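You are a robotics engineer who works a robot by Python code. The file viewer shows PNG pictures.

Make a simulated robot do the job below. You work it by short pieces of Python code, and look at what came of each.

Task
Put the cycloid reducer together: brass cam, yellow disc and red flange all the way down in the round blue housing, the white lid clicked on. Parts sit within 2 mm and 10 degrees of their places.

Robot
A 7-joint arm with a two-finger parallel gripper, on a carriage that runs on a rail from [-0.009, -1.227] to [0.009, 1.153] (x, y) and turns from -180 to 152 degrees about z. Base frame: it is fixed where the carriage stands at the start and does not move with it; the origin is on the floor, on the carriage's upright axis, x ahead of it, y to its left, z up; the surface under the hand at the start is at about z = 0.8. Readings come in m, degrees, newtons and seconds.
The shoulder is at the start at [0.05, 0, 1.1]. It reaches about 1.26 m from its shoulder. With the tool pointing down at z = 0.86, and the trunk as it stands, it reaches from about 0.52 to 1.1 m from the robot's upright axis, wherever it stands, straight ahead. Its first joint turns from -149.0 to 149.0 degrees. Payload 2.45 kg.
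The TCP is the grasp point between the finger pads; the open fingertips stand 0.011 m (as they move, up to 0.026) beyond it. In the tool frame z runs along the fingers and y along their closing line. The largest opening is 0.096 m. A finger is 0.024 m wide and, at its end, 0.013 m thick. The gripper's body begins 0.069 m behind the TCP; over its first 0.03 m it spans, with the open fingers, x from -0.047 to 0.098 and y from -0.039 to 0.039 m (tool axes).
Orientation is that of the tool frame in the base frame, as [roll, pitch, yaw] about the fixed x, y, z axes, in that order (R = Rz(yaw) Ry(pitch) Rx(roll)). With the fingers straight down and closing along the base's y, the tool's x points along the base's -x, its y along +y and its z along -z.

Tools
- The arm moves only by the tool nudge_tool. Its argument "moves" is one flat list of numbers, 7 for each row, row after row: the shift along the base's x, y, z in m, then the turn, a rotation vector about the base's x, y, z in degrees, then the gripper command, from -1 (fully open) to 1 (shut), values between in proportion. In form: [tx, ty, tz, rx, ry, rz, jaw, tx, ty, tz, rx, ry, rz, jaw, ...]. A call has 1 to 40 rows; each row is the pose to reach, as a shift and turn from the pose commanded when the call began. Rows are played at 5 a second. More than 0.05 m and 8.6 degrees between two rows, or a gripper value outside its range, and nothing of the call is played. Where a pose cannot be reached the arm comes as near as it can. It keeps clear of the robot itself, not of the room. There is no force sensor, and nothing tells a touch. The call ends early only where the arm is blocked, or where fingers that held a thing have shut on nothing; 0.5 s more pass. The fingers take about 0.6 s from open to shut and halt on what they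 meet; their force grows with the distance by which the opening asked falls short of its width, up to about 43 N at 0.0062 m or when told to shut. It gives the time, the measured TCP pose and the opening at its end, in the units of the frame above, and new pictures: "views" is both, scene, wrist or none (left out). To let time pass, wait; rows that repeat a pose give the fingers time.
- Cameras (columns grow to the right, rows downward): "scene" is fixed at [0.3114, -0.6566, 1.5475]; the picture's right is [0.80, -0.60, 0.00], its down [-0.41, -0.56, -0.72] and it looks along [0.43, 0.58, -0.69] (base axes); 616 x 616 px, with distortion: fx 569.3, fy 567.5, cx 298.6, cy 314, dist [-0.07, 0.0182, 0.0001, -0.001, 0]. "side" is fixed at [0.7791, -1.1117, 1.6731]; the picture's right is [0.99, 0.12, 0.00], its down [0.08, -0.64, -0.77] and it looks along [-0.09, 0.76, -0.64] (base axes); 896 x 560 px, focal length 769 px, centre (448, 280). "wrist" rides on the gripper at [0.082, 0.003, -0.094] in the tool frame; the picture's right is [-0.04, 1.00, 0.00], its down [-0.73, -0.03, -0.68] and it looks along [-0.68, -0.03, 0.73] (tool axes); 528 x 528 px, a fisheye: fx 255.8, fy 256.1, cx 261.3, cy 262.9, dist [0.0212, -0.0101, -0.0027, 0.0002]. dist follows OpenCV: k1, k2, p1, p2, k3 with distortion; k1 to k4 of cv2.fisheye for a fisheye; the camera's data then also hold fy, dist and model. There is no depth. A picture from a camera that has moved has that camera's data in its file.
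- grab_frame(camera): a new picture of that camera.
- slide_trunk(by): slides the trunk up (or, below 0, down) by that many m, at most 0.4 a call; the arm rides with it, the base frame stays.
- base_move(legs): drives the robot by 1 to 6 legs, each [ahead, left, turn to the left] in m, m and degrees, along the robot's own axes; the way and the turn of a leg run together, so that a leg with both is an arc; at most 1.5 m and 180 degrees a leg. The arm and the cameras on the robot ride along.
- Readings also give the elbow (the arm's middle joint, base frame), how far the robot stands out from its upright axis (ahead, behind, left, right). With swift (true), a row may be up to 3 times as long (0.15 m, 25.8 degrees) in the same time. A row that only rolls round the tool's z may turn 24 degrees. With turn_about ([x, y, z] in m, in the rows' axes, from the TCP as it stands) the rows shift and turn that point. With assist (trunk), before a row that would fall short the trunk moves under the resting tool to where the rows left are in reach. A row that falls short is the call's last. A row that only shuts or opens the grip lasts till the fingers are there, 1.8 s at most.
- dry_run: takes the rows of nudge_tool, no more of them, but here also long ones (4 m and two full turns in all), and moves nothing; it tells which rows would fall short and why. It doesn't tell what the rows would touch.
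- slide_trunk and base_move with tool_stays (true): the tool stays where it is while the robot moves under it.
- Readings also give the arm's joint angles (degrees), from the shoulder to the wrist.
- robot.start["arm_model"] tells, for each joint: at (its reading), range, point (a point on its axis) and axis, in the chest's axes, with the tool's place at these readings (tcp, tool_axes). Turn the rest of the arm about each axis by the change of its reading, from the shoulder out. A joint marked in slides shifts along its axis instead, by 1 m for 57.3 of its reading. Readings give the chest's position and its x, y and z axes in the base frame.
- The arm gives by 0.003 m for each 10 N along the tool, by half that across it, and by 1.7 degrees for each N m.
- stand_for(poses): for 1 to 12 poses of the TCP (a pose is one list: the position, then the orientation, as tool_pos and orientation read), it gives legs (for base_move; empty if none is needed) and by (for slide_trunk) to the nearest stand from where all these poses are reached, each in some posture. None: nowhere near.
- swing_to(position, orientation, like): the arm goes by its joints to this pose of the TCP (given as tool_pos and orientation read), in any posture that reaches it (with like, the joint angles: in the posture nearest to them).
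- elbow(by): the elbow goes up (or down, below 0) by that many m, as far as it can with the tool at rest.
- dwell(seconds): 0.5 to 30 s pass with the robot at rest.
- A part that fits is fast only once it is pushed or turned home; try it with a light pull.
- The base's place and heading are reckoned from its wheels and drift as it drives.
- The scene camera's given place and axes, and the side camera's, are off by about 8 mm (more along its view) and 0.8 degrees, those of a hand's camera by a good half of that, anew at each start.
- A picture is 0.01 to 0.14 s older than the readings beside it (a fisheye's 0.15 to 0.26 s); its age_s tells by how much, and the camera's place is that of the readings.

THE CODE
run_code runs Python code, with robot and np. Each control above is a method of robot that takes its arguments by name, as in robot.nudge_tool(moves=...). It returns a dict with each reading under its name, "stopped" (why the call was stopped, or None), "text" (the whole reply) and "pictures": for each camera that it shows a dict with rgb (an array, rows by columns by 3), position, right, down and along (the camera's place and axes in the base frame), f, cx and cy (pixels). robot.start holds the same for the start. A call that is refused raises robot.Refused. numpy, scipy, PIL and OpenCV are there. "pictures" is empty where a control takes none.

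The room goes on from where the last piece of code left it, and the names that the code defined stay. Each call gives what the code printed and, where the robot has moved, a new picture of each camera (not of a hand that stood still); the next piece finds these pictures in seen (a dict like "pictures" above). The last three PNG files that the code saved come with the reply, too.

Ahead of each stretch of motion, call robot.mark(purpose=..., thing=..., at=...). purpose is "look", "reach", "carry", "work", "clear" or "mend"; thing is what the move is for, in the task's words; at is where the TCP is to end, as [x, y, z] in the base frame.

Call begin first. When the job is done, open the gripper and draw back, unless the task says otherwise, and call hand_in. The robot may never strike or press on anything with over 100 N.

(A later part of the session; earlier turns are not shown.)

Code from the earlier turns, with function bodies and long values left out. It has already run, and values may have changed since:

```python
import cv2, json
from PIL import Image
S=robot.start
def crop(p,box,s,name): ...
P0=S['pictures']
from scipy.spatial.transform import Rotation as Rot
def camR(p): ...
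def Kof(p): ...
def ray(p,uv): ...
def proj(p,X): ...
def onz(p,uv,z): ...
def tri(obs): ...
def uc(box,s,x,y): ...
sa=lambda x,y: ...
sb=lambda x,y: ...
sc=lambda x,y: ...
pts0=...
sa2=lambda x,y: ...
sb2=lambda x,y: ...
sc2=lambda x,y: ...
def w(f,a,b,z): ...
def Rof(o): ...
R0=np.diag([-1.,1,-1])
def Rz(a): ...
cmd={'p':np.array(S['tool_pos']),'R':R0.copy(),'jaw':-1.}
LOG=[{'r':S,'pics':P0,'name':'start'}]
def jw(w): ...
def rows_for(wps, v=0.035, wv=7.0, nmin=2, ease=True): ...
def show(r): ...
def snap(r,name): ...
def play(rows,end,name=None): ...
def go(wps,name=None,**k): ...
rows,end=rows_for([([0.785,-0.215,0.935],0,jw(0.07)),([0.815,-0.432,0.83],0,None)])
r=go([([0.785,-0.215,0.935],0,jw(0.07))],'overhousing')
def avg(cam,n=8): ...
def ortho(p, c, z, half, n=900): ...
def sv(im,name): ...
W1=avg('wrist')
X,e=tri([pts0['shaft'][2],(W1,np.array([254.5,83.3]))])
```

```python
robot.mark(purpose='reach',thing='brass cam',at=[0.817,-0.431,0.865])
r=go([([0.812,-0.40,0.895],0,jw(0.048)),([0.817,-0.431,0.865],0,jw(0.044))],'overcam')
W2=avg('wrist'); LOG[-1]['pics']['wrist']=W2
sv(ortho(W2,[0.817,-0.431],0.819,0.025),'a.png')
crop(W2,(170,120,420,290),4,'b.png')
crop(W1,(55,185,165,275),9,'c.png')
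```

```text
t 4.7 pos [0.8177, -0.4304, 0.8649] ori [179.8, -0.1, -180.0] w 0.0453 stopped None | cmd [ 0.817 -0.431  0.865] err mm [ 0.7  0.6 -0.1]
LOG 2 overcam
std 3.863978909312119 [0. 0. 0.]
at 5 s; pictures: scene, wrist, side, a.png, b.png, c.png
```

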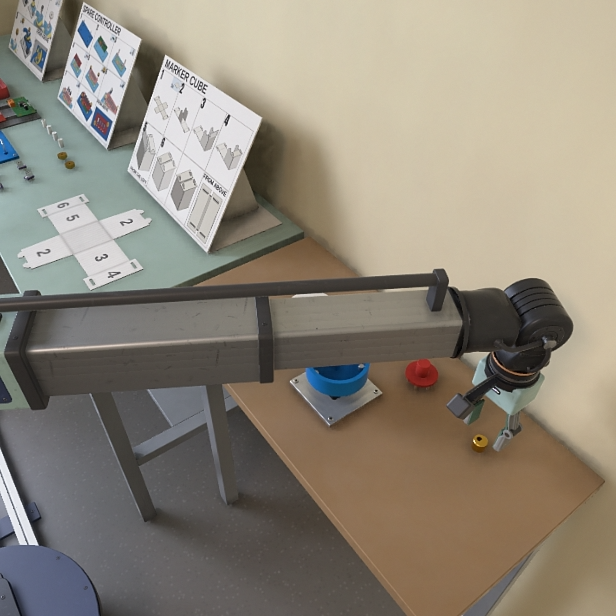

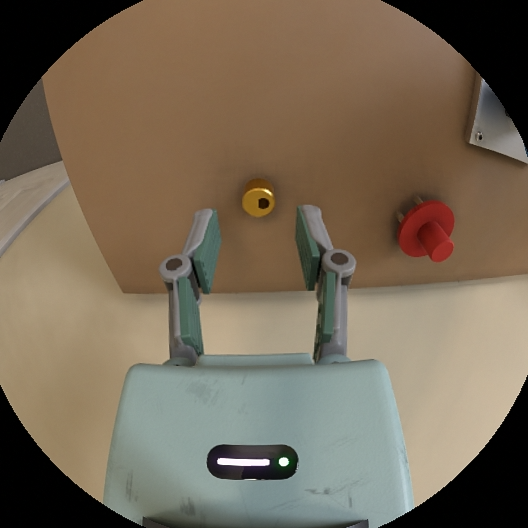

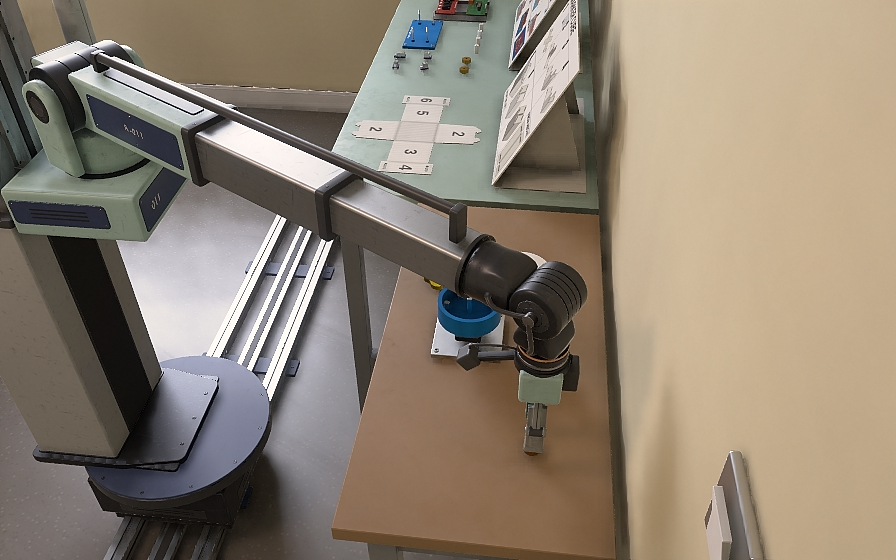

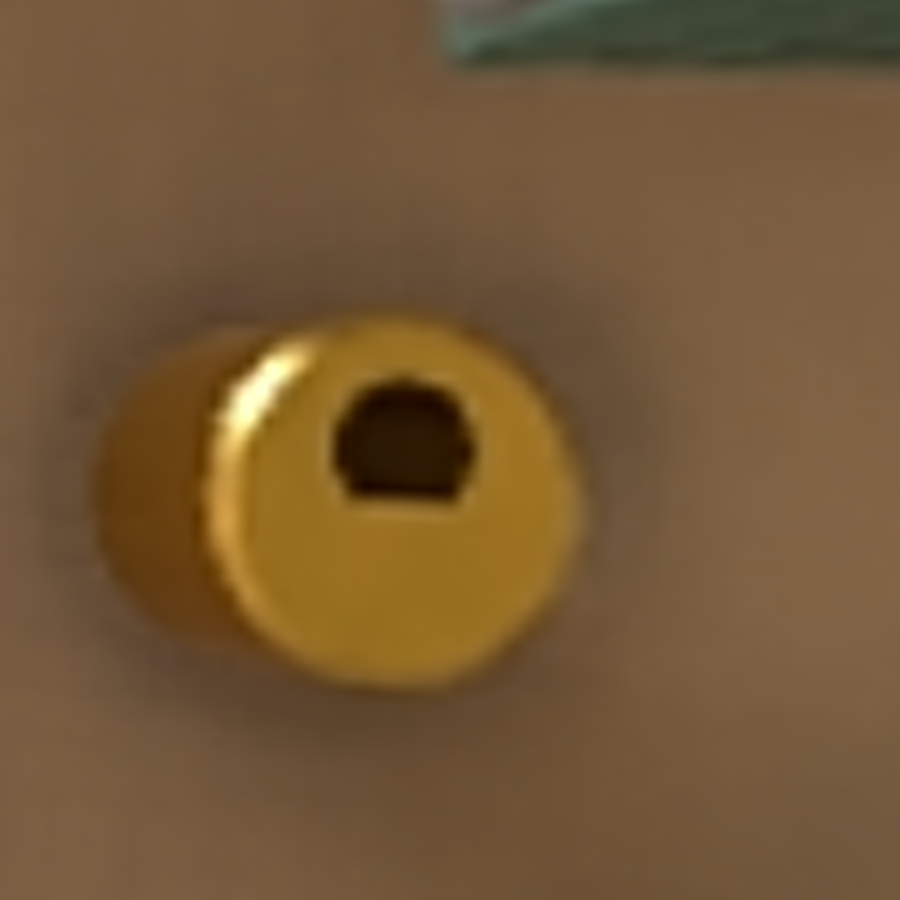

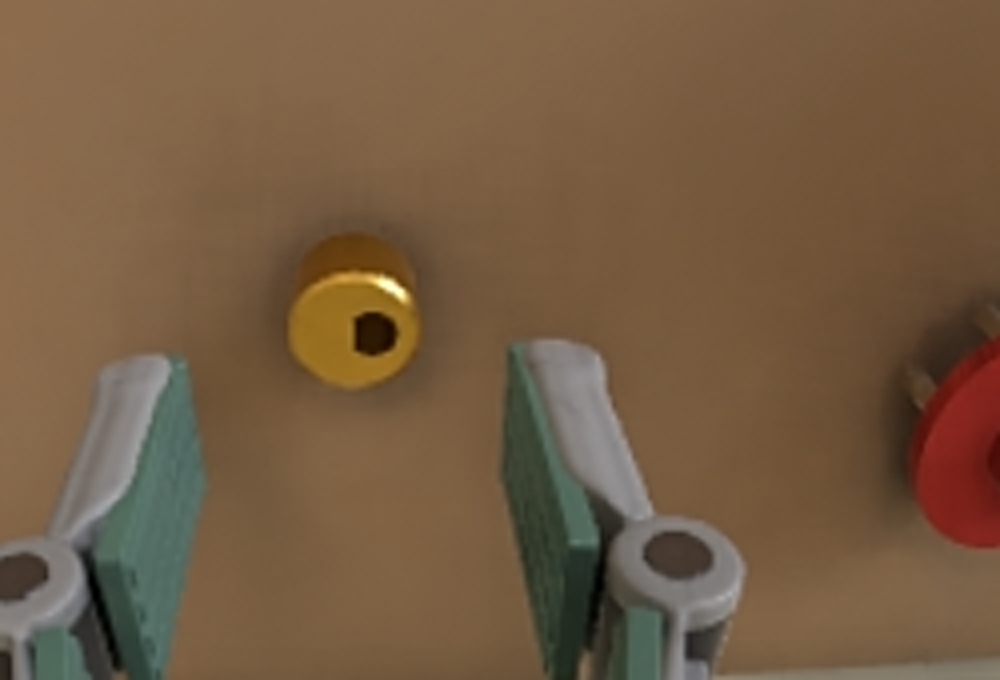

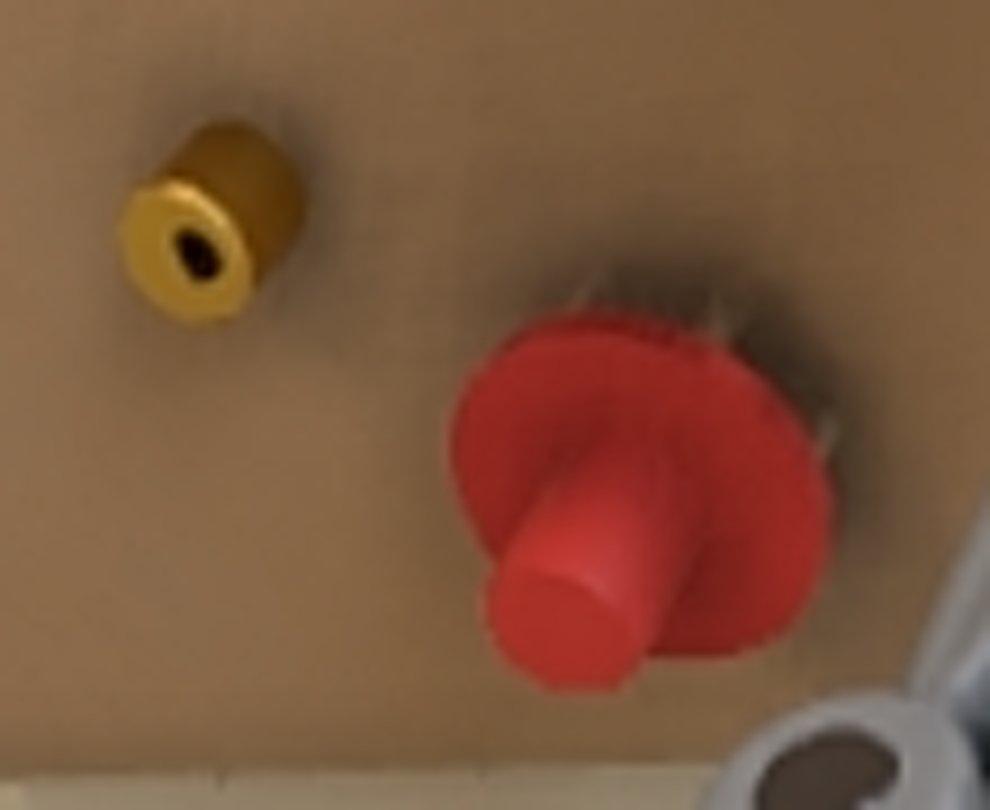

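```python
P2=LOG[2]['pics']
crop(P2['scene'],(390,345,460,415),12,'a.png')
crop(W2,(385,180,470,275),10,'b.png')
print(onz(P2['scene'],[424,366],0.8475),onz(P0['scene'],pts0['fltop'][0][1],0.8475),onz(W2,[442,251],0.8475),onz(W1,uc((55,185),9,560,632),0.8475))
crop(W2,(440,60,528,180),8,'c.png')
```

```text
[[ 0.8356 -0.2931  0.8475]] [[ 0.8631 -0.3776  0.8475]] [[ 0.833  -0.3098  0.8475]] [[ 0.8543 -0.3679  0.8475]]
at 5 s; pictures: a.png, b.png, c.png
```

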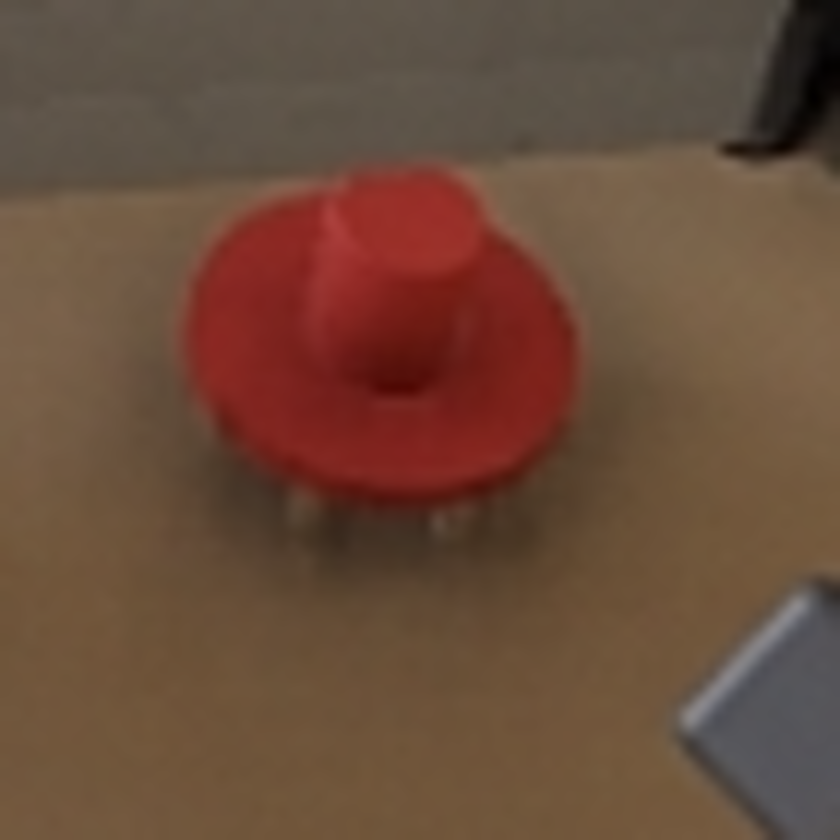

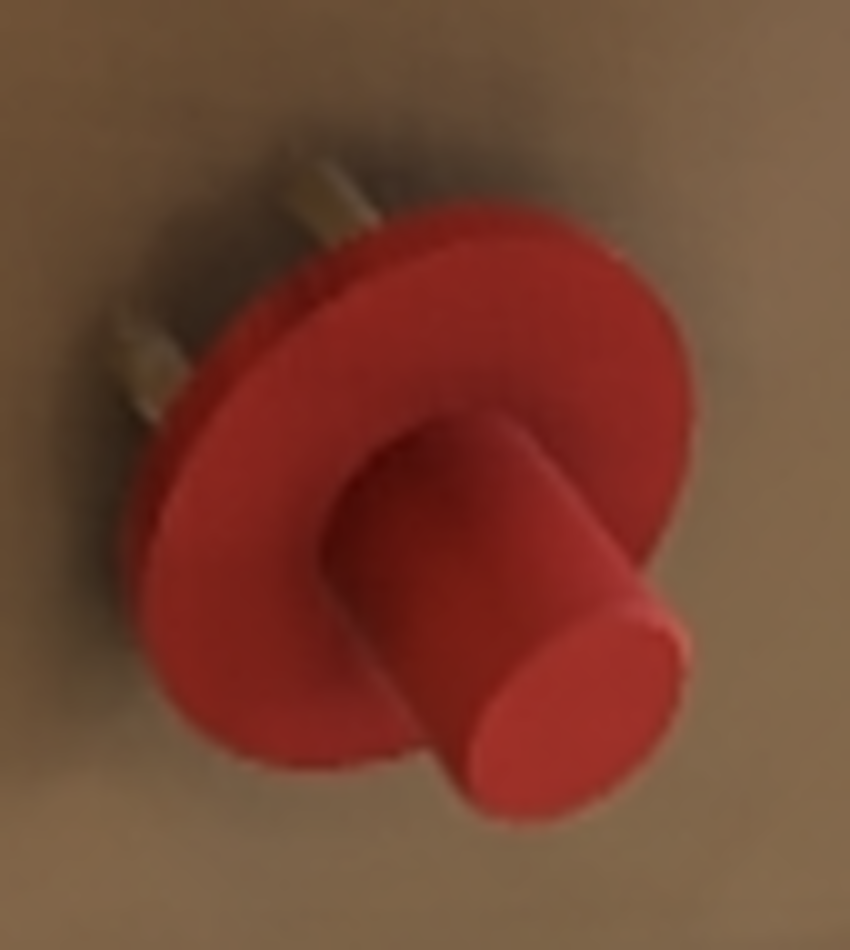

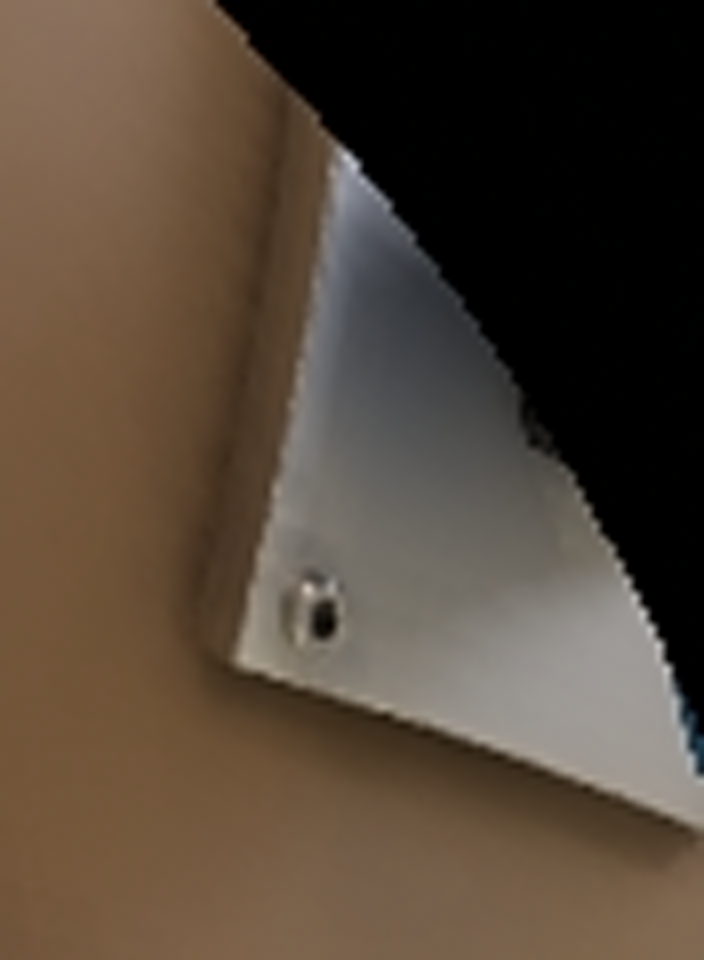

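```python
W0=P0['wrist']
def two(p,b1,b2,s,name):
    ims=[cv2.resize(p['rgb'][b[1]:b[3],b[0]:b[2]],None,fx=s,fy=s,interpolation=cv2.INTER_CUBIC) for b in(b1,b2)]
    sv(np.hstack(ims),name)
two(W0,(95,210,185,325),(335,210,425,325),8,'a.png')
two(W1,(125,200,205,310),(310,200,390,310),8,'b.png')
two(W2,(150,195,230,305),(285,195,365,305),8,'c.png')
for L in LOG:
    p=L['pics']['wrist'];R=Rof(L['r']['orientation']);t=np.array(L['r']['tool_pos'])
    print(R.T@(p['position']-t),(camR(p)@R).ravel())
```

```text
[ 0.0823  0.0031 -0.0938] [-0.0393  0.9992 -0.0015 -0.7326 -0.0298 -0.68   -0.6795 -0.0256  0.7332]
[ 0.0825  0.004  -0.0934] [-0.0381  0.9993 -0.0002 -0.735  -0.0282 -0.6775 -0.677  -0.0257  0.7355]
[ 0.0824  0.0016 -0.0944] [-0.0397  0.9992  0.0006 -0.7328 -0.0287 -0.6799 -0.6793 -0.0274  0.7333]
at 5 s; pictures: a.png, b.png, c.png
```

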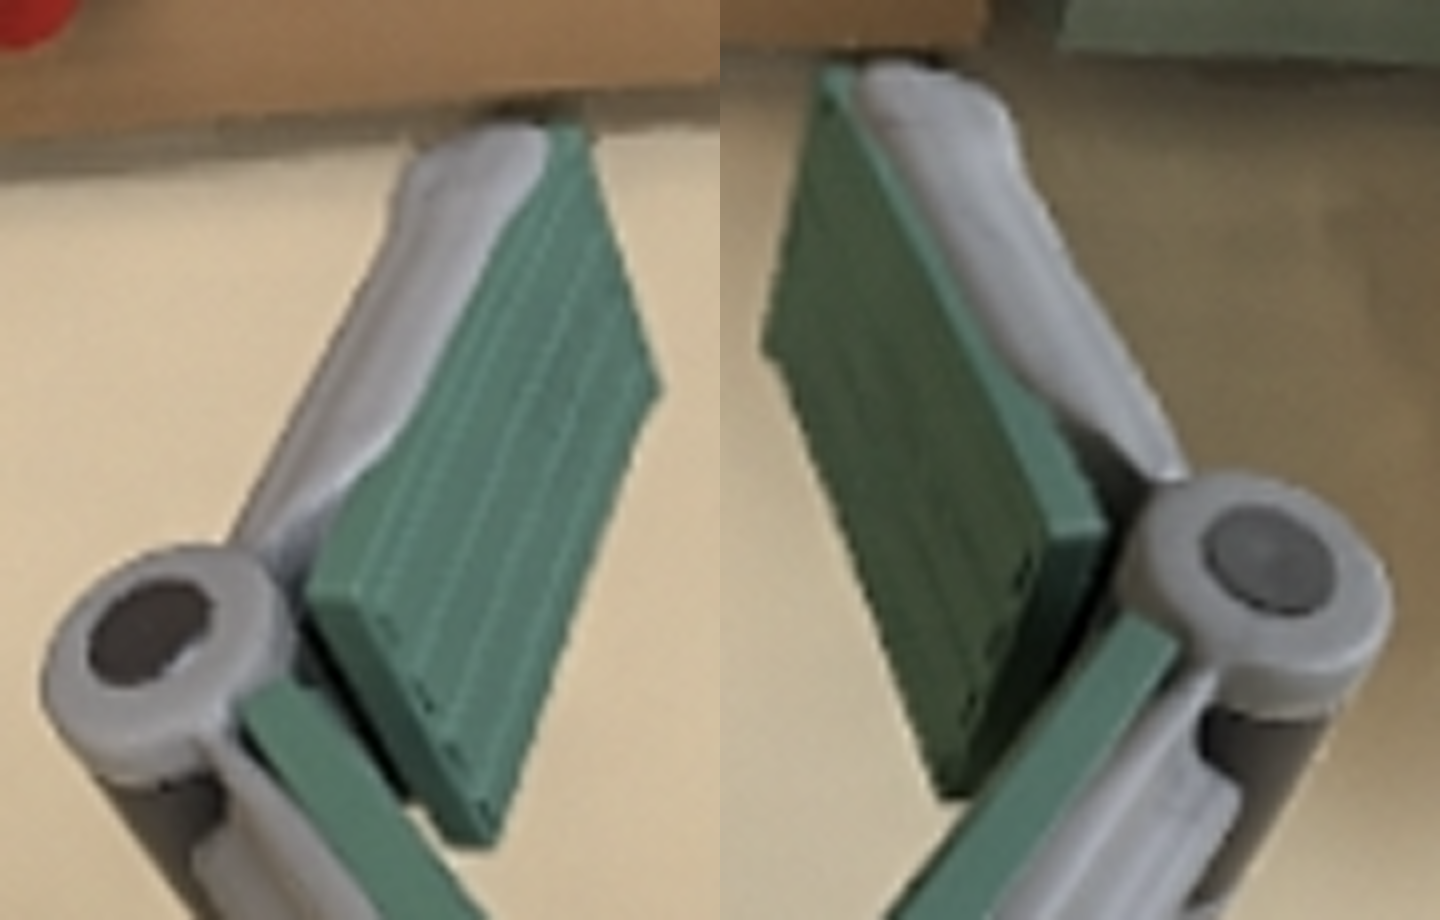

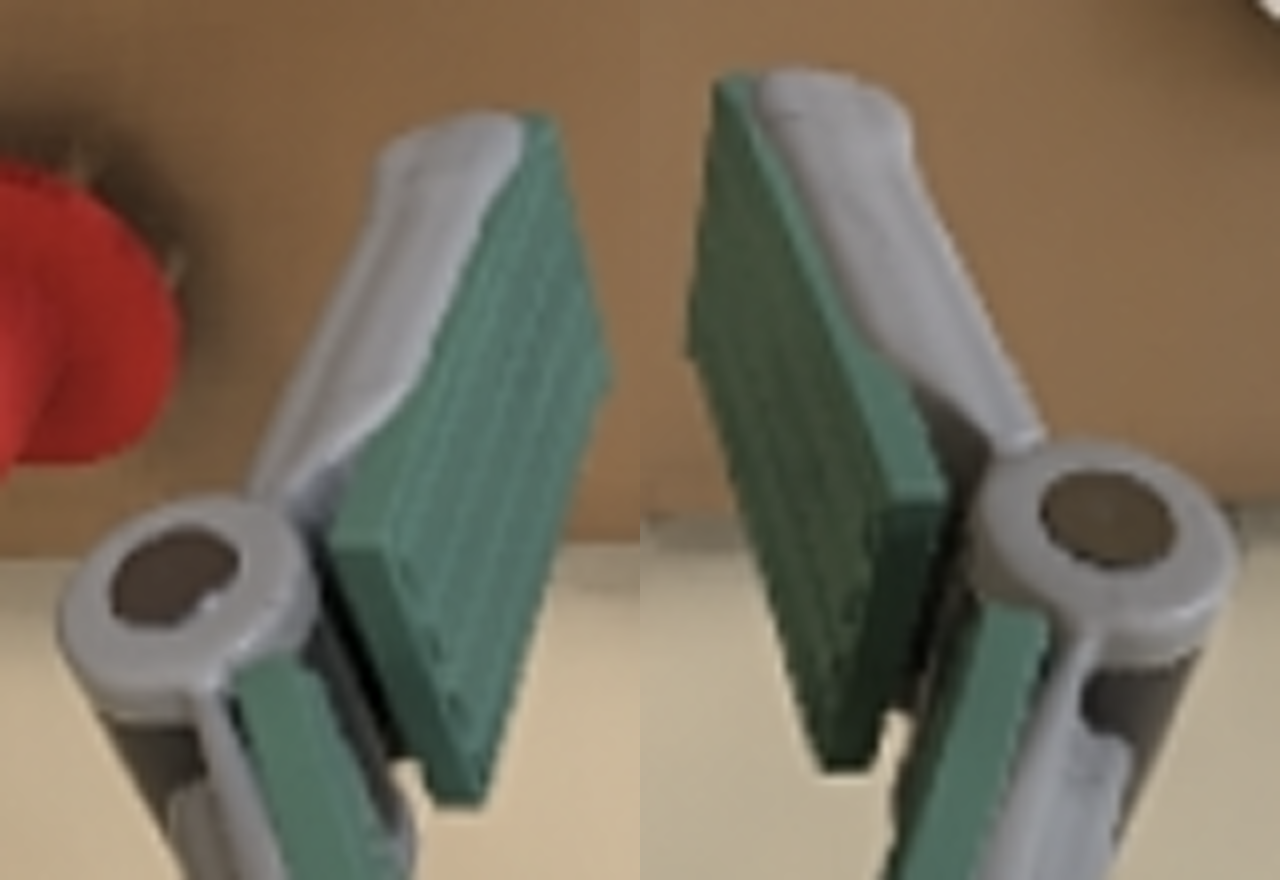

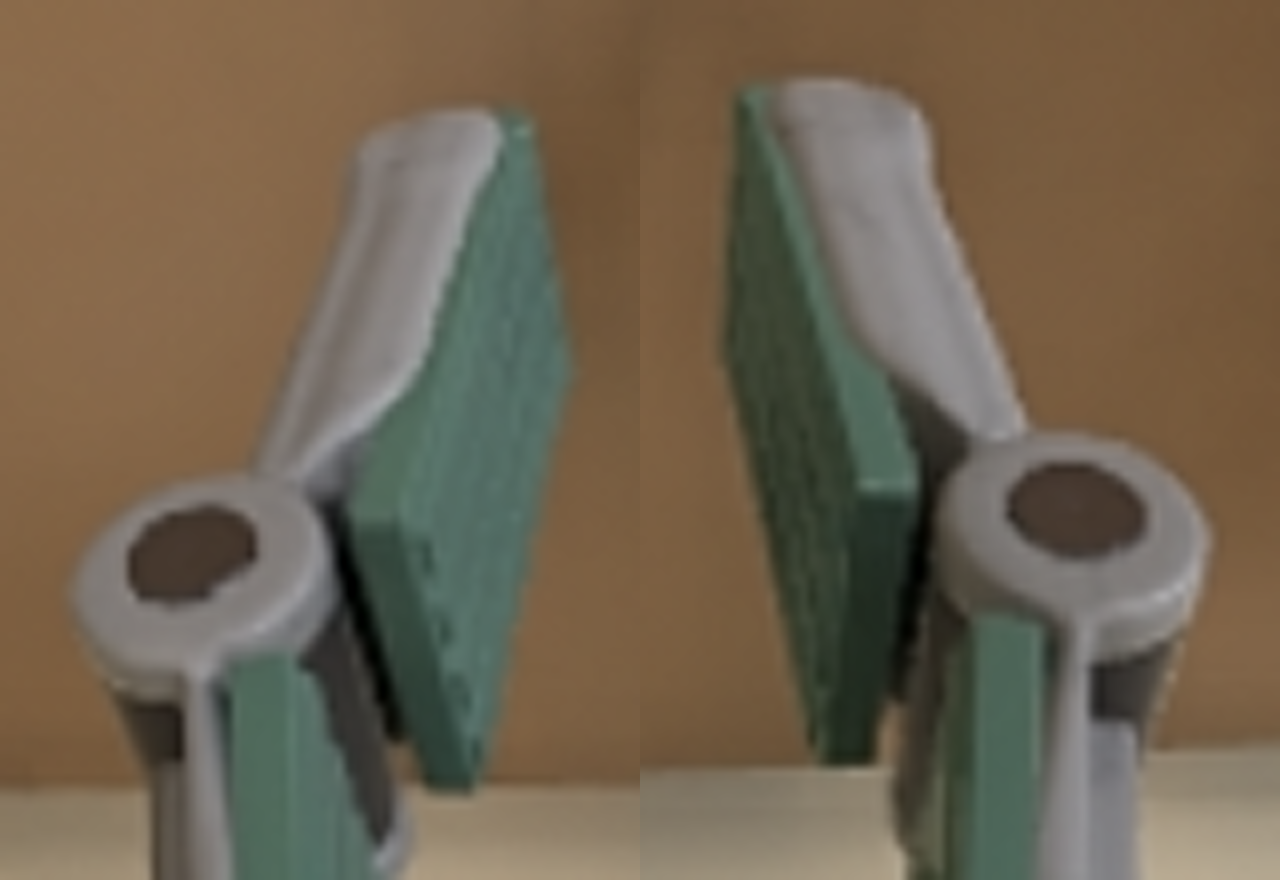

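```python
g=robot.grab_frame(camera='wrist');print(g['text']); print({k:v for k,v in g.items() if k not in('pictures','text')})
for L in LOG: print({a:b for a,b in L['pics']['wrist'].items() if a in('position','right','down','along')}, L['r']['tool_pos'],L['r']['orientation'],L['r']['joint angles'])
AM=S['arm_model']
def fk(q,chest):
    p=np.array(AM['tcp'],float);R=np.array(AM['tool_axes'],float).T
    for i in range(6,-1,-1):
        d=q[i]-AM['at'][i];a=np.array(AM['axis'][i]);a/=np.linalg.norm(a);o=np.array(AM['point'][i])
        if AM['slides'][i]: p=p+a*d/57.3
        else:
            M=Rot.from_rotvec(a*np.radians(d)).as_matrix();p=o+M@(p-o);R=M@R
    return p+chest,R
for L in LOG: print(fk(L['r']['joint angles'],L['r']['chest position'])[0])
```

```text
taken
{'stopped': None, 'taken': ''}
{'position': array([ 0.6767, -0.0483,  1.193 ]), 'right': array([ 0.0393,  0.9992, -0.0003]), 'down': array([ 0.7326, -0.0287,  0.68  ]), 'along': array([ 0.6795, -0.0269, -0.7332])} [0.759, -0.0516, 1.0992] [-179.9, 0.0, 180.0] [4.1, 106.9, 9.3, 6.9, 0.0, -106.9, -4.1]
{'position': array([ 0.703 , -0.2108,  1.0295]), 'right': array([0.0399, 0.9992, 0.0021]), 'down': array([ 0.7314, -0.0306,  0.6813]), 'along': array([ 0.6808, -0.0256, -0.732 ])} [0.786, -0.2148, 0.9365] [179.9, 0.3, 179.9] [16.3, 93.9, 9.9, 7.7, 0.2, -93.8, -16.3]
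{'position': array([ 0.7355, -0.4291,  0.9594]), 'right': array([0.0396, 0.9992, 0.0028]), 'down': array([ 0.734 , -0.0311,  0.6785]), 'along': array([ 0.678 , -0.0249, -0.7346])} [0.8177, -0.4304, 0.8649] [179.8, -0.1, -180.0] [29.3, 88.8, 13.1, 11.0, 0.2, -88.9, -29.4]
[ 0.759  -0.0506  1.1005]
[ 0.7853 -0.214   0.9367]
[ 0.8178 -0.4298  0.8661]
at 5 s; pictures: none, as the robot has not moved
```

```python
from scipy.optimize import least_squares
from scipy.ndimage import map_coordinates, gaussian_filter1d
MT=np.array([0.0824,0.0030,-0.0939]); MR=camR({'right':[-0.0392,0.9992,-0.0003],'down':[-0.7332,-0.0289,-0.6794],'along':[-0.6789,-0.0263,0.7338]})
PAR={}; PRI={}; FAC={}
def par(n,v,s=None,m=None):
    PAR[n]=np.atleast_1d(np.array(v,float)).copy()
    if s is not None: PRI[n]=(PAR[n].copy() if m is None else np.atleast_1d(np.array(m,float)),np.array(s,float))
    elif n in PRI: del PRI[n]
par('wrist',np.zeros(6),[.004]*3+[np.radians(.45)]*3)
par('scene',np.zeros(6),[.008,.008,.015]+[np.radians(.8)]*3)
par('side',np.zeros(6),[.008,.008,.015]+[np.radians(.8)]*3)
def rv(v): return cv2.Rodrigues(np.array(v,float))[0]
def mk(p,pos,R):
    q=dict(p);q['position']=pos;q['right'],q['down'],q['along']=R;q['R']=R;return q
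_camR=camR
def camR(p):
    if 'R' not in p: 
        R=np.array([p['right'],p['down'],p['along']],float);u,s,vt=np.linalg.svd(R);p['R']=u@vt
    return p['R']
def corr(p,d):
    R=camR(p);return mk(p,p['position']+d[:3]@R,rv(d[3:])@R)
def toolpose(i,Q=PAR):
    p=LOG[i]['pics']['wrist'];R=camR(p).T@MR;t=p['position']-R@MT
    d=Q.get('v%d'%i,np.zeros(6));return t+d[:3],rv(d[3:])@R
def camT(i,Q=PAR): return corr(mk(LOG[i]['pics']['wrist'],MT,MR),Q['wrist'])
def cam(i,c='wrist',Q=PAR):
    if c=='tool': return camT(i,Q)
    if c!='wrist': return corr(LOG[i]['pics'][c],Q[c])
    t,R=toolpose(i,Q);q=camT(i,Q);return mk(q,t+R@q['position'],q['R']@R.T)
def addview(i): par('v%d'%i,np.zeros(6),[.0005]*3+[np.radians(.1)]*3)
for i in range(3): addview(i)
def solve(free=None,facs=None,verbose=True):
    names=list(PAR) if free is None else free
    fs=list(FAC) if facs is None else facs
    idx=np.cumsum([0]+[len(PAR[n]) for n in names])
    def un(x):
        Q=dict(PAR)
        for k,n in enumerate(names): Q[n]=x[idx[k]:idx[k+1]]
        return Q
    def res(x):
        Q=un(x)
        r=np.concatenate([FAC[f](Q) for f in fs]); r=np.sign(r)*np.sqrt(2*(np.sqrt(1+r*r)-1))
        return np.concatenate([r]+[(Q[n]-PRI[n][0])/PRI[n][1] for n in names if n in PRI])
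    o=least_squares(res,np.concatenate([PAR[n] for n in names]),x_scale=1e-3,max_nfev=25)
    Q=un(o.x);sd=np.sqrt(np.diag(np.linalg.pinv(o.jac.T@o.jac)))
    for k,n in enumerate(names):
        PAR[n]=Q[n].copy()
        if verbose is True or (verbose and n in verbose): print(n,np.round(PAR[n]*1e3,2),'+-',np.round(sd[idx[k]:idx[k+1]]*1e3,2))
    print({f:round(float(np.sqrt(np.mean(FAC[f](PAR)**2))),2) for f in fs})
fing={0:((95,210),(335,210),720,[(583,128),(662,390),(357,600),(495,848),(150,633)],[(820,68),(760,347),(1048,535),(940,800),(1270,558)]),
1:((125,200),(310,200),640,[(553,117),(612,385),(383,547),(482,806),(174,577)],[(717,79),(687,352),(892,502),(820,772),(1107,518)]),
2:((150,195),(285,195),640,[(530,113),(573,372),(398,523),(473,792),(192,553)],[(737,88),(722,355),(862,493),(820,765),(1076,510)])}
par('pad',[0.011,0.04,0.013,0.012,0.04],[.002,.01,.002,.01,.01])
def addfing(i):
    b1,b2,off,l,rr=fing[i]
    uv=np.array([uc(b1,8,*a) for a in l]+[uc(b2,8,a[0]-off,a[1]) for a in rr])
    par('f%d'%i,[LOG[i]['r']['grip_width']/2,0.011 if i==0 else 0.022],[.0004,.0007 if i==0 else .01])
    def f(Q):
        hx,L,kx,ky,kz=Q['pad'];h,z=Q['f%d'%i]
        X=[[[hx,s*h,z],[-hx,s*h,z],[hx,s*h,z-L],[-hx,s*h,z-L],[kx,s*(h+ky),z-kz]] for s in(-1,1)]
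        return ((proj(camT(i,Q),X)-uv)/0.5).ravel()
    FAC['fing%d'%i]=f
for i in range(3): addfing(i)
solve()
```

```text
wrist [  1.57   4.93  -2.07 -19.    -5.92  -5.01] +- [0.53 0.83 1.01 4.87 4.1  1.23]
scene [-0. -0. -0.  0.  0. -0.] +- [ 8.    8.   15.   13.96 13.96 13.96]
side [-0.  0. -0. -0.  0.  0.] +- [ 8.    8.   15.   13.96 13.96 13.96]
v0 [-0. -0.  0.  0.  0. -0.] +- [0.5  0.5  0.5  1.75 1.75 1.75]
v1 [-0.  0. -0. -0.  0.  0.] +- [0.5  0.5  0.5  1.75 1.75 1.75]
v2 [-0. -0. -0.  0. -0.  0.] +- [0.5  0.5  0.5  1.75 1.75 1.75]
pad [11.03 42.85 12.28 11.23 46.39] +- [0.12 0.43 0.64 0.46 0.76]
f0 [47.56 11.14] +- [0.3  0.69]
f1 [34.82 20.62] +- [0.23 0.72]
f2 [23.25 25.04] +- [0.19 0.73]
{'fing0': 1.53, 'fing1': 1.75, 'fing2': 1.97}
at 5 s; pictures: none, as the robot has not moved
```

```python
for i in range(3): print(np.round(FAC['fing%d'%i](PAR).reshape(-1,2).T*.5,1))
def circ(c,z,r,a): return np.c_[c[0]+r*np.cos(a),c[1]+r*np.sin(a),np.full(len(a),z)]
def samp(p,uv):
    im=p['rgb'].astype(np.float32)
    return np.stack([map_coordinates(im[...,k],[uv[...,1],uv[...,0]],order=1,mode='nearest') for k in range(3)],-1)
def edges_curve(p,X,X2,rng=3,thr=8):
    uv=proj(p,X);t=proj(p,X2)-uv;t/=np.linalg.norm(t,axis=1)[:,None];n=np.c_[t[:,1],-t[:,0]]
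    s=np.arange(-rng-2,rng+2.01,.1)
    v=samp(p,uv[:,None]+n[:,None]*s[None,:,None])
    g=np.linalg.norm(gaussian_filter1d(v,6,axis=1,order=1),axis=2)*10
    g[:,np.abs(s)>rng]=0
    k=g.argmax(1);ok=(g.max(1)>thr)&(np.abs(s[k])<rng-.15)
    return (uv+n*s[k][:,None])[ok],ok
EDG={}
def addcirc(name,i,c,geo,arcs=((0,360),),rng=3,sig=1.0,n=48,thr=8):
    # geo(Q)->(cx,cy,z,r)
    a=np.radians(np.concatenate([np.arange(u,v,360/n) for u,v in arcs]))
    p=cam(i,c);x,y,z,r=geo(PAR)
    uv,ok=edges_curve(p,circ((x,y),z,r,a),circ((x,y),z,r,a+.01),rng,thr)
    if len(uv)<3: print('few',name,i,c);return
    d=ray(p,uv)@camR(p).T
    def f(Q):
        p=cam(i,c,Q);x,y,z,r=geo(Q);D=d@p['R'];t=(z-p['position'][2])/D[:,2]
        X=p['position']+D*t[:,None];e=X[:,:2]-[x,y];rr=np.hypot(*e.T);u=e/rr[:,None]
        T=np.c_[-u[:,1],u[:,0],0*rr];N=np.cross(D,T);N/=np.linalg.norm(N,axis=1)[:,None]
        return (rr-r)*np.abs((N[:,:2]*u).sum(1))/t*p['f']/sig
    key='%s_%s%d'%(name,c,i);FAC[key]=f;EDG[key]=(i,c,uv,geo)
def addpt(name,i,c,geo,uv,sig=.5):
    uv=np.array(uv,float)
    FAC['%s_%s%d'%(name,c,i)]=lambda Q:((proj(cam(i,c,Q),geo(Q))-uv)/sig).ravel()
def over(i,c,box,s,name,extra=(),edg=True):
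    p=cam(i,c);im=cv2.resize(p['rgb'][box[1]:box[3],box[0]:box[2]],None,fx=s,fy=s,interpolation=cv2.INTER_CUBIC)
    T=lambda uv:np.round(((uv-box[:2]+.5)*s-.5)).astype(np.int32)
    if edg:
      for k,(j,cc,uv,geo) in EDG.items():
        if j==i and (cc==c) and k in FAC:
            x,y,z,r=geo(PAR);cv2.polylines(im,[T(proj(p,circ((x,y),z,r,np.linspace(0,6.284,100))))],False,(0,255,0),1)
            for q in T(uv): cv2.circle(im,tuple(int(v) for v in q),2,(255,0,255),-1)
    for X in extra: cv2.polylines(im,[T(proj(p,X))],False,(0,255,255),1)
    if name: sv(im,name)
    return im
par('H',[.7105,-.215]);par('rim',[.885,.047,.041]);par('lid',[.787,-.051,.812,.048])
par('C',[.814,-.434]);par('camg',[.819,.0105])
g_ro=lambda Q:(*Q['H'],Q['rim'][0],Q['rim'][1]); g_ri=lambda Q:(*Q['H'],Q['rim'][0],Q['rim'][2])
g_lid=lambda Q:tuple(Q['lid']); g_cam=lambda Q:(*Q['C'],*Q['camg'])
cn={id(P0['scene']):'scene',id(P0['side']):'side',id(P0['wrist']):'wrist'}
for k,o in pts0.items():
    par('p_'+k,tri(o)[0])
    for p,uv in o: addpt('p_'+k,0,cn[id(p)],(lambda Q,k=k:Q['p_'+k]),uv,.6)
pp=lambda k:(lambda Q:Q['p_'+k])
addpt('p_shaft',1,'wrist',pp('shaft'),uc((160,0),6,567,501))
addpt('p_c1',1,'wrist',pp('c1'),uc((160,0),6,973,121))
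addpt('p_c2',1,'wrist',pp('c2'),uc((160,0),6,145,157))
addpt('p_c3',1,'wrist',pp('c3'),uc((160,0),6,221,857))
addpt('p_c4',1,'wrist',pp('c4'),uc((160,0),6,947,832))
addpt('p_c3',2,'wrist',pp('c3'),uc((440,60),8,234,664))
addpt('p_camtop',1,'wrist',pp('camtop'),uc((55,185),9,186,253))
addpt('p_camhole',1,'wrist',pp('camhole'),uc((55,185),9,198,254))
addpt('p_fltop',1,'wrist',pp('fltop'),uc((55,185),9,563,633))
addpt('p_camtop',2,'wrist',pp('camtop'),uc((170,120),4,354,331))
addpt('p_camhole',2,'wrist',pp('camhole'),uc((170,120),4,375,333))
solve()
```

```text
[[-0.7 -0.8  0.5  0.2 -0.1  0.4  1.6 -0.5  0.  -0.1]
 [-0.  -1.2 -0.4  1.1 -0.3  0.5 -1.6  0.2  1.3 -0.1]]
[[-0.7 -0.9  0.7  0.8 -0.2  1.2  1.3 -1.3 -0.3 -0. ]
 [ 0.4 -1.6 -0.4  1.   0.2  0.  -1.7 -0.5  0.8  0.1]]
[[-1.3 -1.3  1.7  1.3  0.1  1.7  1.9 -1.4 -0.5 -0.1]
 [ 0.5 -0.3 -0.3  0.5  0.2  0.2 -1.  -0.4  0.9 -0.1]]
code10:46: RuntimeWarning: invalid value encountered in sqrt
  Q=un(o.x);sd=np.sqrt(np.diag(np.linalg.pinv(o.jac.T@o.jac)))
wrist [  0.83   2.65  -1.47  -2.91 -11.78  -4.  ] +- [0.34 0.7  1.01 3.58 2.67 1.18]
scene [-1.46  0.07  3.59  4.89  3.44  7.47] +- [5.56 5.78 3.31 6.05 5.83 3.98]
side [ 3.96  4.58 -1.74  0.41 -3.04 -6.63] +- [5.88 6.23 5.93 5.06 4.64 5.38]
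v0 [ 0.22  0.13  0.16 -0.17 -0.62  1.1 ] +- [0.47 0.47 0.48 1.48 1.61 1.51]
v1 [ 0.34 -0.31  0.1  -0.93 -1.02  0.42] +- [0.39 0.42 0.45 1.6  1.65 1.51]
v2 [-0.57  0.18 -0.24  0.13  0.41  0.25] +- [0.44 0.48 0.47 1.71 1.74 1.64]
pad [11.13 41.81 12.67 11.04 45.51] +- [0.12 0.4  0.66 0.47 0.77]
f0 [47.63 11.06] +- [0.31 0.69]
f1 [34.81 20.34] +- [0.23 0.72]
f2 [23.25 24.66] +- [0.19 0.72]
H [ -135261.22 -2773822.51] +- [0. 0.]
rim [  721223.06   610991.22 -1382969.19] +- [ 0. nan  0.]
lid [-7919129.13 -1706141.62   -33070.63 -2353321.55] +- [0. 0. 0. 0.]
C [-226576.96  -57898.78] +- [nan  0.]
camg [2566322.11 3100974.38] +- [0. 0.]
p_shaft [ 711.95 -212.65  875.95] +- [0.79 0.52 1.57]
p_lid [790.23 -43.86 817.16] +- [1.36 1.09 2.27]
p_disc [653.32 -69.89 813.23] +- [1.24 0.95 2.21]
p_c1 [ 657.48 -157.9   802.23] +- [1.07 0.69 1.96]
p_c2 [ 656.9  -267.72  801.62] +- [0.97 0.66 1.64]
p_c3 [ 766.21 -268.61  801.76] +- [0.91 0.65 1.34]
p_c4 [ 766.76 -158.71  801.39] +- [1.08 0.79 1.98]
p_camtop [ 820.1  -430.94  809.9 ] +- [1.02 0.6  1.55]
p_camhole [ 819.95 -427.53  811.24] +- [1.02 0.59 1.54]
p_fltop [ 864.27 -372.33  838.81] +- [1.12 0.78 1.48]
{'fing0': 1.79, 'fing1': 1.91, 'fing2': 2.12, 'p_shaft_scene0': 0.13, 'p_shaft_side0': 0.52, 'p_shaft_wrist0': 0.57, 'p_lid_scene0': 0.07, 'p_lid_side0': 0.2, 'p_lid_wrist0': 0.17, 'p_disc_scene0': 0.29, 'p_disc_side0': 0.18, 'p_disc_wrist0': 0.28, 'p_c1_scene0': 0.64, 'p_c1_wrist0': 0.33, 'p_c2_scene0': 0.22, 'p_c2_side0': 0.31, 'p_c2_wrist0': 0.38, 'p_c3_scene0': 0.25, 'p_c3_side0': 0.71, 'p_c4_side0': 0.38, 'p_c4_wrist0': 0.5, 'p_camtop_scene0': 0.28, 'p_camtop_side0': 0.15, 'p_camtop_wrist0': 0.32, 'p_camhole_scene0': 0.11, 'p_camhole_side0': 0.04, 'p_camhole_wrist0': 0.31, 'p_fltop_scene0': 0.31, 'p_fltop_side0': 0.21, 'p_fltop_wrist0':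 0.43, 'p_shaft_wrist1': 0.3, 'p_c1_wrist1': 0.35, 'p_c2_wrist1': 0.27, 'p_c3_wrist1': 0.54, 'p_c4_wrist1': 0.33, 'p_c3_wrist2': 0.16, 'p_camtop_wrist1': 0.25, 'p_camhole_wrist1': 0.31, 'p_fltop_wrist1': 0.11, 'p_camtop_wrist2': 0.36, 'p_camhole_wrist2': 0.22}
at 5 s; pictures: none, as the robot has not moved
```

```python
par('H',[.712,-.213],.05);par('rim',[.878,.047,.041],.05);par('lid',[.790,-.044,.803,.05],.05)
par('C',[.820,-.431],.05);par('camg',[.811,.011],.05)
par('pad',[0.011,0.04,0.013,0.012,0.04,0.],[.002,.01,.002,.01,.01,.001])
def addfing(i):
    b1,b2,off,l,rr=fing[i]
    uv=np.array([uc(b1,8,*a) for a in l]+[uc(b2,8,a[0]-off,a[1]) for a in rr])
    par('f%d'%i,[LOG[i]['r']['grip_width']/2,0.011 if i==0 else 0.022,0],[.0007,.0007 if i==0 else .01,.002])
    def f(Q):
        hx,L,kx,ky,kz,e=Q['pad'];h,z,t=Q['f%d'%i]
        X=[[[hx+e,s*(h-t),z],[-hx-e,s*(h-t),z],[hx,s*(h+t),z-L],[-hx,s*(h+t),z-L],[kx,s*(h+t+ky),z-kz]] for s in(-1,1)]
        return ((proj(camT(i,Q),X)-uv)/0.6).ravel()
    FAC['fing%d'%i]=f
for i in range(3): addfing(i)
for it,rng in enumerate((4,2)):
    for i,c in((0,'wrist'),(1,'wrist'),(0,'scene'),(0,'side')):
        addcirc('ri',i,c,g_ri,rng=min(rng,2.5) if i==0 else rng)
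    addcirc('ro',1,'wrist',g_ro,rng=rng)
    addcirc('ro',0,'wrist',g_ro,((-150,0),),rng=2);addcirc('ro',0,'scene',g_ro,((-30,125),),rng=2);addcirc('ro',0,'side',g_ro,((15,170),),rng=2)
    addcirc('lid',0,'wrist',g_lid,rng=rng);addcirc('lid',1,'wrist',g_lid,((-30,155),),rng=rng)
    addcirc('lid',0,'scene',g_lid,((-35,140),),rng=2);addcirc('lid',0,'side',g_lid,((0,180),),rng=2)
    solve(verbose=[] if it==0 else ['wrist','pad','f0','f1','f2','v0','v1','v2','H','rim','lid','p_shaft','p_camhole','p_camtop','p_c3'])
over(1,'wrist',(160,0,470,220),4,'a.png');over(0,'scene',(275,280,390,400),8,'b.png');over(0,'wrist',(90,70,300,180),6,'c.png');
```

```text
{'fing0': 0.42, 'fing1': 0.34, 'fing2': 0.42, 'p_shaft_scene0': 0.14, 'p_shaft_side0': 0.17, 'p_shaft_wrist0': 0.4, 'p_lid_scene0': 0.26, 'p_lid_side0': 0.02, 'p_lid_wrist0': 0.22, 'p_disc_scene0': 0.35, 'p_disc_side0': 0.3, 'p_disc_wrist0': 0.62, 'p_c1_scene0': 0.33, 'p_c1_wrist0': 0.48, 'p_c2_scene0': 0.42, 'p_c2_side0': 0.73, 'p_c2_wrist0': 0.49, 'p_c3_scene0': 0.3, 'p_c3_side0': 0.61, 'p_c4_side0': 0.37, 'p_c4_wrist0': 0.54, 'p_camtop_scene0': 0.31, 'p_camtop_side0': 0.16, 'p_camtop_wrist0': 0.2, 'p_camhole_scene0': 0.07, 'p_camhole_side0': 0.04, 'p_camhole_wrist0': 0.29, 'p_fltop_scene0': 0.18, 'p_fltop_side0': 0.13, 'p_fltop_wrist0': 0.31, 'p_shaft_wrist1': 0.15, 'p_c1_wrist1': 0.3, 'p_c2_wrist1': 0.47, 'p_c3_wrist1': 0.31, 'p_c4_wrist1': 0.35, 'p_c3_wrist2': 0.11, 'p_camtop_wrist1': 0.21, 'p_camhole_wrist1': 0.22, 'p_fltop_wrist1': 0.14, 'p_camtop_wrist2': 0.29, 'p_camhole_wrist2': 0.13, 'ri_wrist0': 0.84, 'ri_wrist1': 1.34, 'ri_scene0': 1.33, 'ri_side0': 1.66, 'ro_wrist1': 0.34, 'ro_wrist0': 0.11, 'ro_scene0': 0.22, 'ro_side0': 0.45, 'lid_wrist0': 0.17, 'lid_wrist1': 0.19, 'lid_scene0': 0.12, 'lid_side0': 0.18}
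wrist [  0.99   1.25  -1.8    4.89 -10.77  -4.67] +- [0.29 0.67 1.45 3.33 2.19 1.18]
v0 [-0.11  0.28  0.07  0.31  0.44  0.13] +- [0.46 0.46 0.47 1.45 1.58 1.43]
v1 [ 0.45 -0.55  0.06 -0.49 -0.84  0.4 ] +- [0.38 0.39 0.42 1.51 1.59 1.41]
v2 [-0.34  0.24 -0.13  0.19  0.25  0.19] +- [0.44 0.47 0.46 1.7  1.73 1.63]
pad [11.04 40.97 13.3  10.36 45.27  0.61] +- [0.16 0.49 0.73 0.51 0.88 0.17]
f0 [47.59 11.06  0.77] +- [0.49 0.69 0.13]
f1 [34.72 20.28  0.78] +- [0.37 0.72 0.12]
f2 [23.08 24.67  0.92] +- [0.26 0.74 0.12]
H [ 712.19 -213.3 ] +- [0.99 0.43]
rim [871.83  49.92  43.4 ] +- [1.46 0.21 0.16]
lid [791.15 -43.57 803.51  50.34] +- [1.29 0.69 1.74 0.29]
p_shaft [ 712.06 -212.7   875.38] +- [1.01 0.48 1.66]
p_c3 [ 766.62 -268.75  801.61] +- [1.09 0.6  1.53]
p_camtop [ 820.12 -430.84  810.39] +- [1.16 0.59 1.65]
p_camhole [ 819.96 -427.44  811.71] +- [1.15 0.58 1.64]
{'fing0': 0.43, 'fing1': 0.34, 'fing2': 0.41, 'p_shaft_scene0': 0.12, 'p_shaft_side0': 0.26, 'p_shaft_wrist0': 0.37, 'p_lid_scene0': 0.27, 'p_lid_side0': 0.06, 'p_lid_wrist0': 0.28, 'p_disc_scene0': 0.3, 'p_disc_side0': 0.21, 'p_disc_wrist0': 0.42, 'p_c1_scene0': 0.55, 'p_c1_wrist0': 0.52, 'p_c2_scene0': 0.28, 'p_c2_side0': 0.44, 'p_c2_wrist0': 0.63, 'p_c3_scene0': 0.28, 'p_c3_side0': 0.66, 'p_c4_side0': 0.32, 'p_c4_wrist0': 0.49, 'p_camtop_scene0': 0.23, 'p_camtop_side0': 0.19, 'p_camtop_wrist0': 0.26, 'p_camhole_scene0': 0.14, 'p_camhole_side0': 0.1, 'p_camhole_wrist0': 0.17, 'p_fltop_scene0': 0.25, 'p_fltop_side0': 0.15, 'p_fltop_wrist0': 0.4, 'p_shaft_wrist1': 0.17, 'p_c1_wrist1': 0.39, 'p_c2_wrist1': 0.38, 'p_c3_wrist1': 0.38, 'p_c4_wrist1': 0.32, 'p_c3_wrist2': 0.13, 'p_camtop_wrist1': 0.17, 'p_camhole_wrist1': 0.18, 'p_fltop_wrist1': 0.18, 'p_camtop_wrist2': 0.28, 'p_camhole_wrist2': 0.09, 'ri_wrist0': 0.37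, 'ri_wrist1': 0.13, 'ri_scene0': 0.26, 'ri_side0': 0.16, 'ro_wrist1': 0.35, 'ro_wrist0': 0.14, 'ro_scene0': 0.09, 'ro_side0': 0.37, 'lid_wrist0': 0.15, 'lid_wrist1': 0.16, 'lid_scene0': 0.1, 'lid_side0': 0.12}
at 5 s; pictures: a.png, b.png, c.png
```

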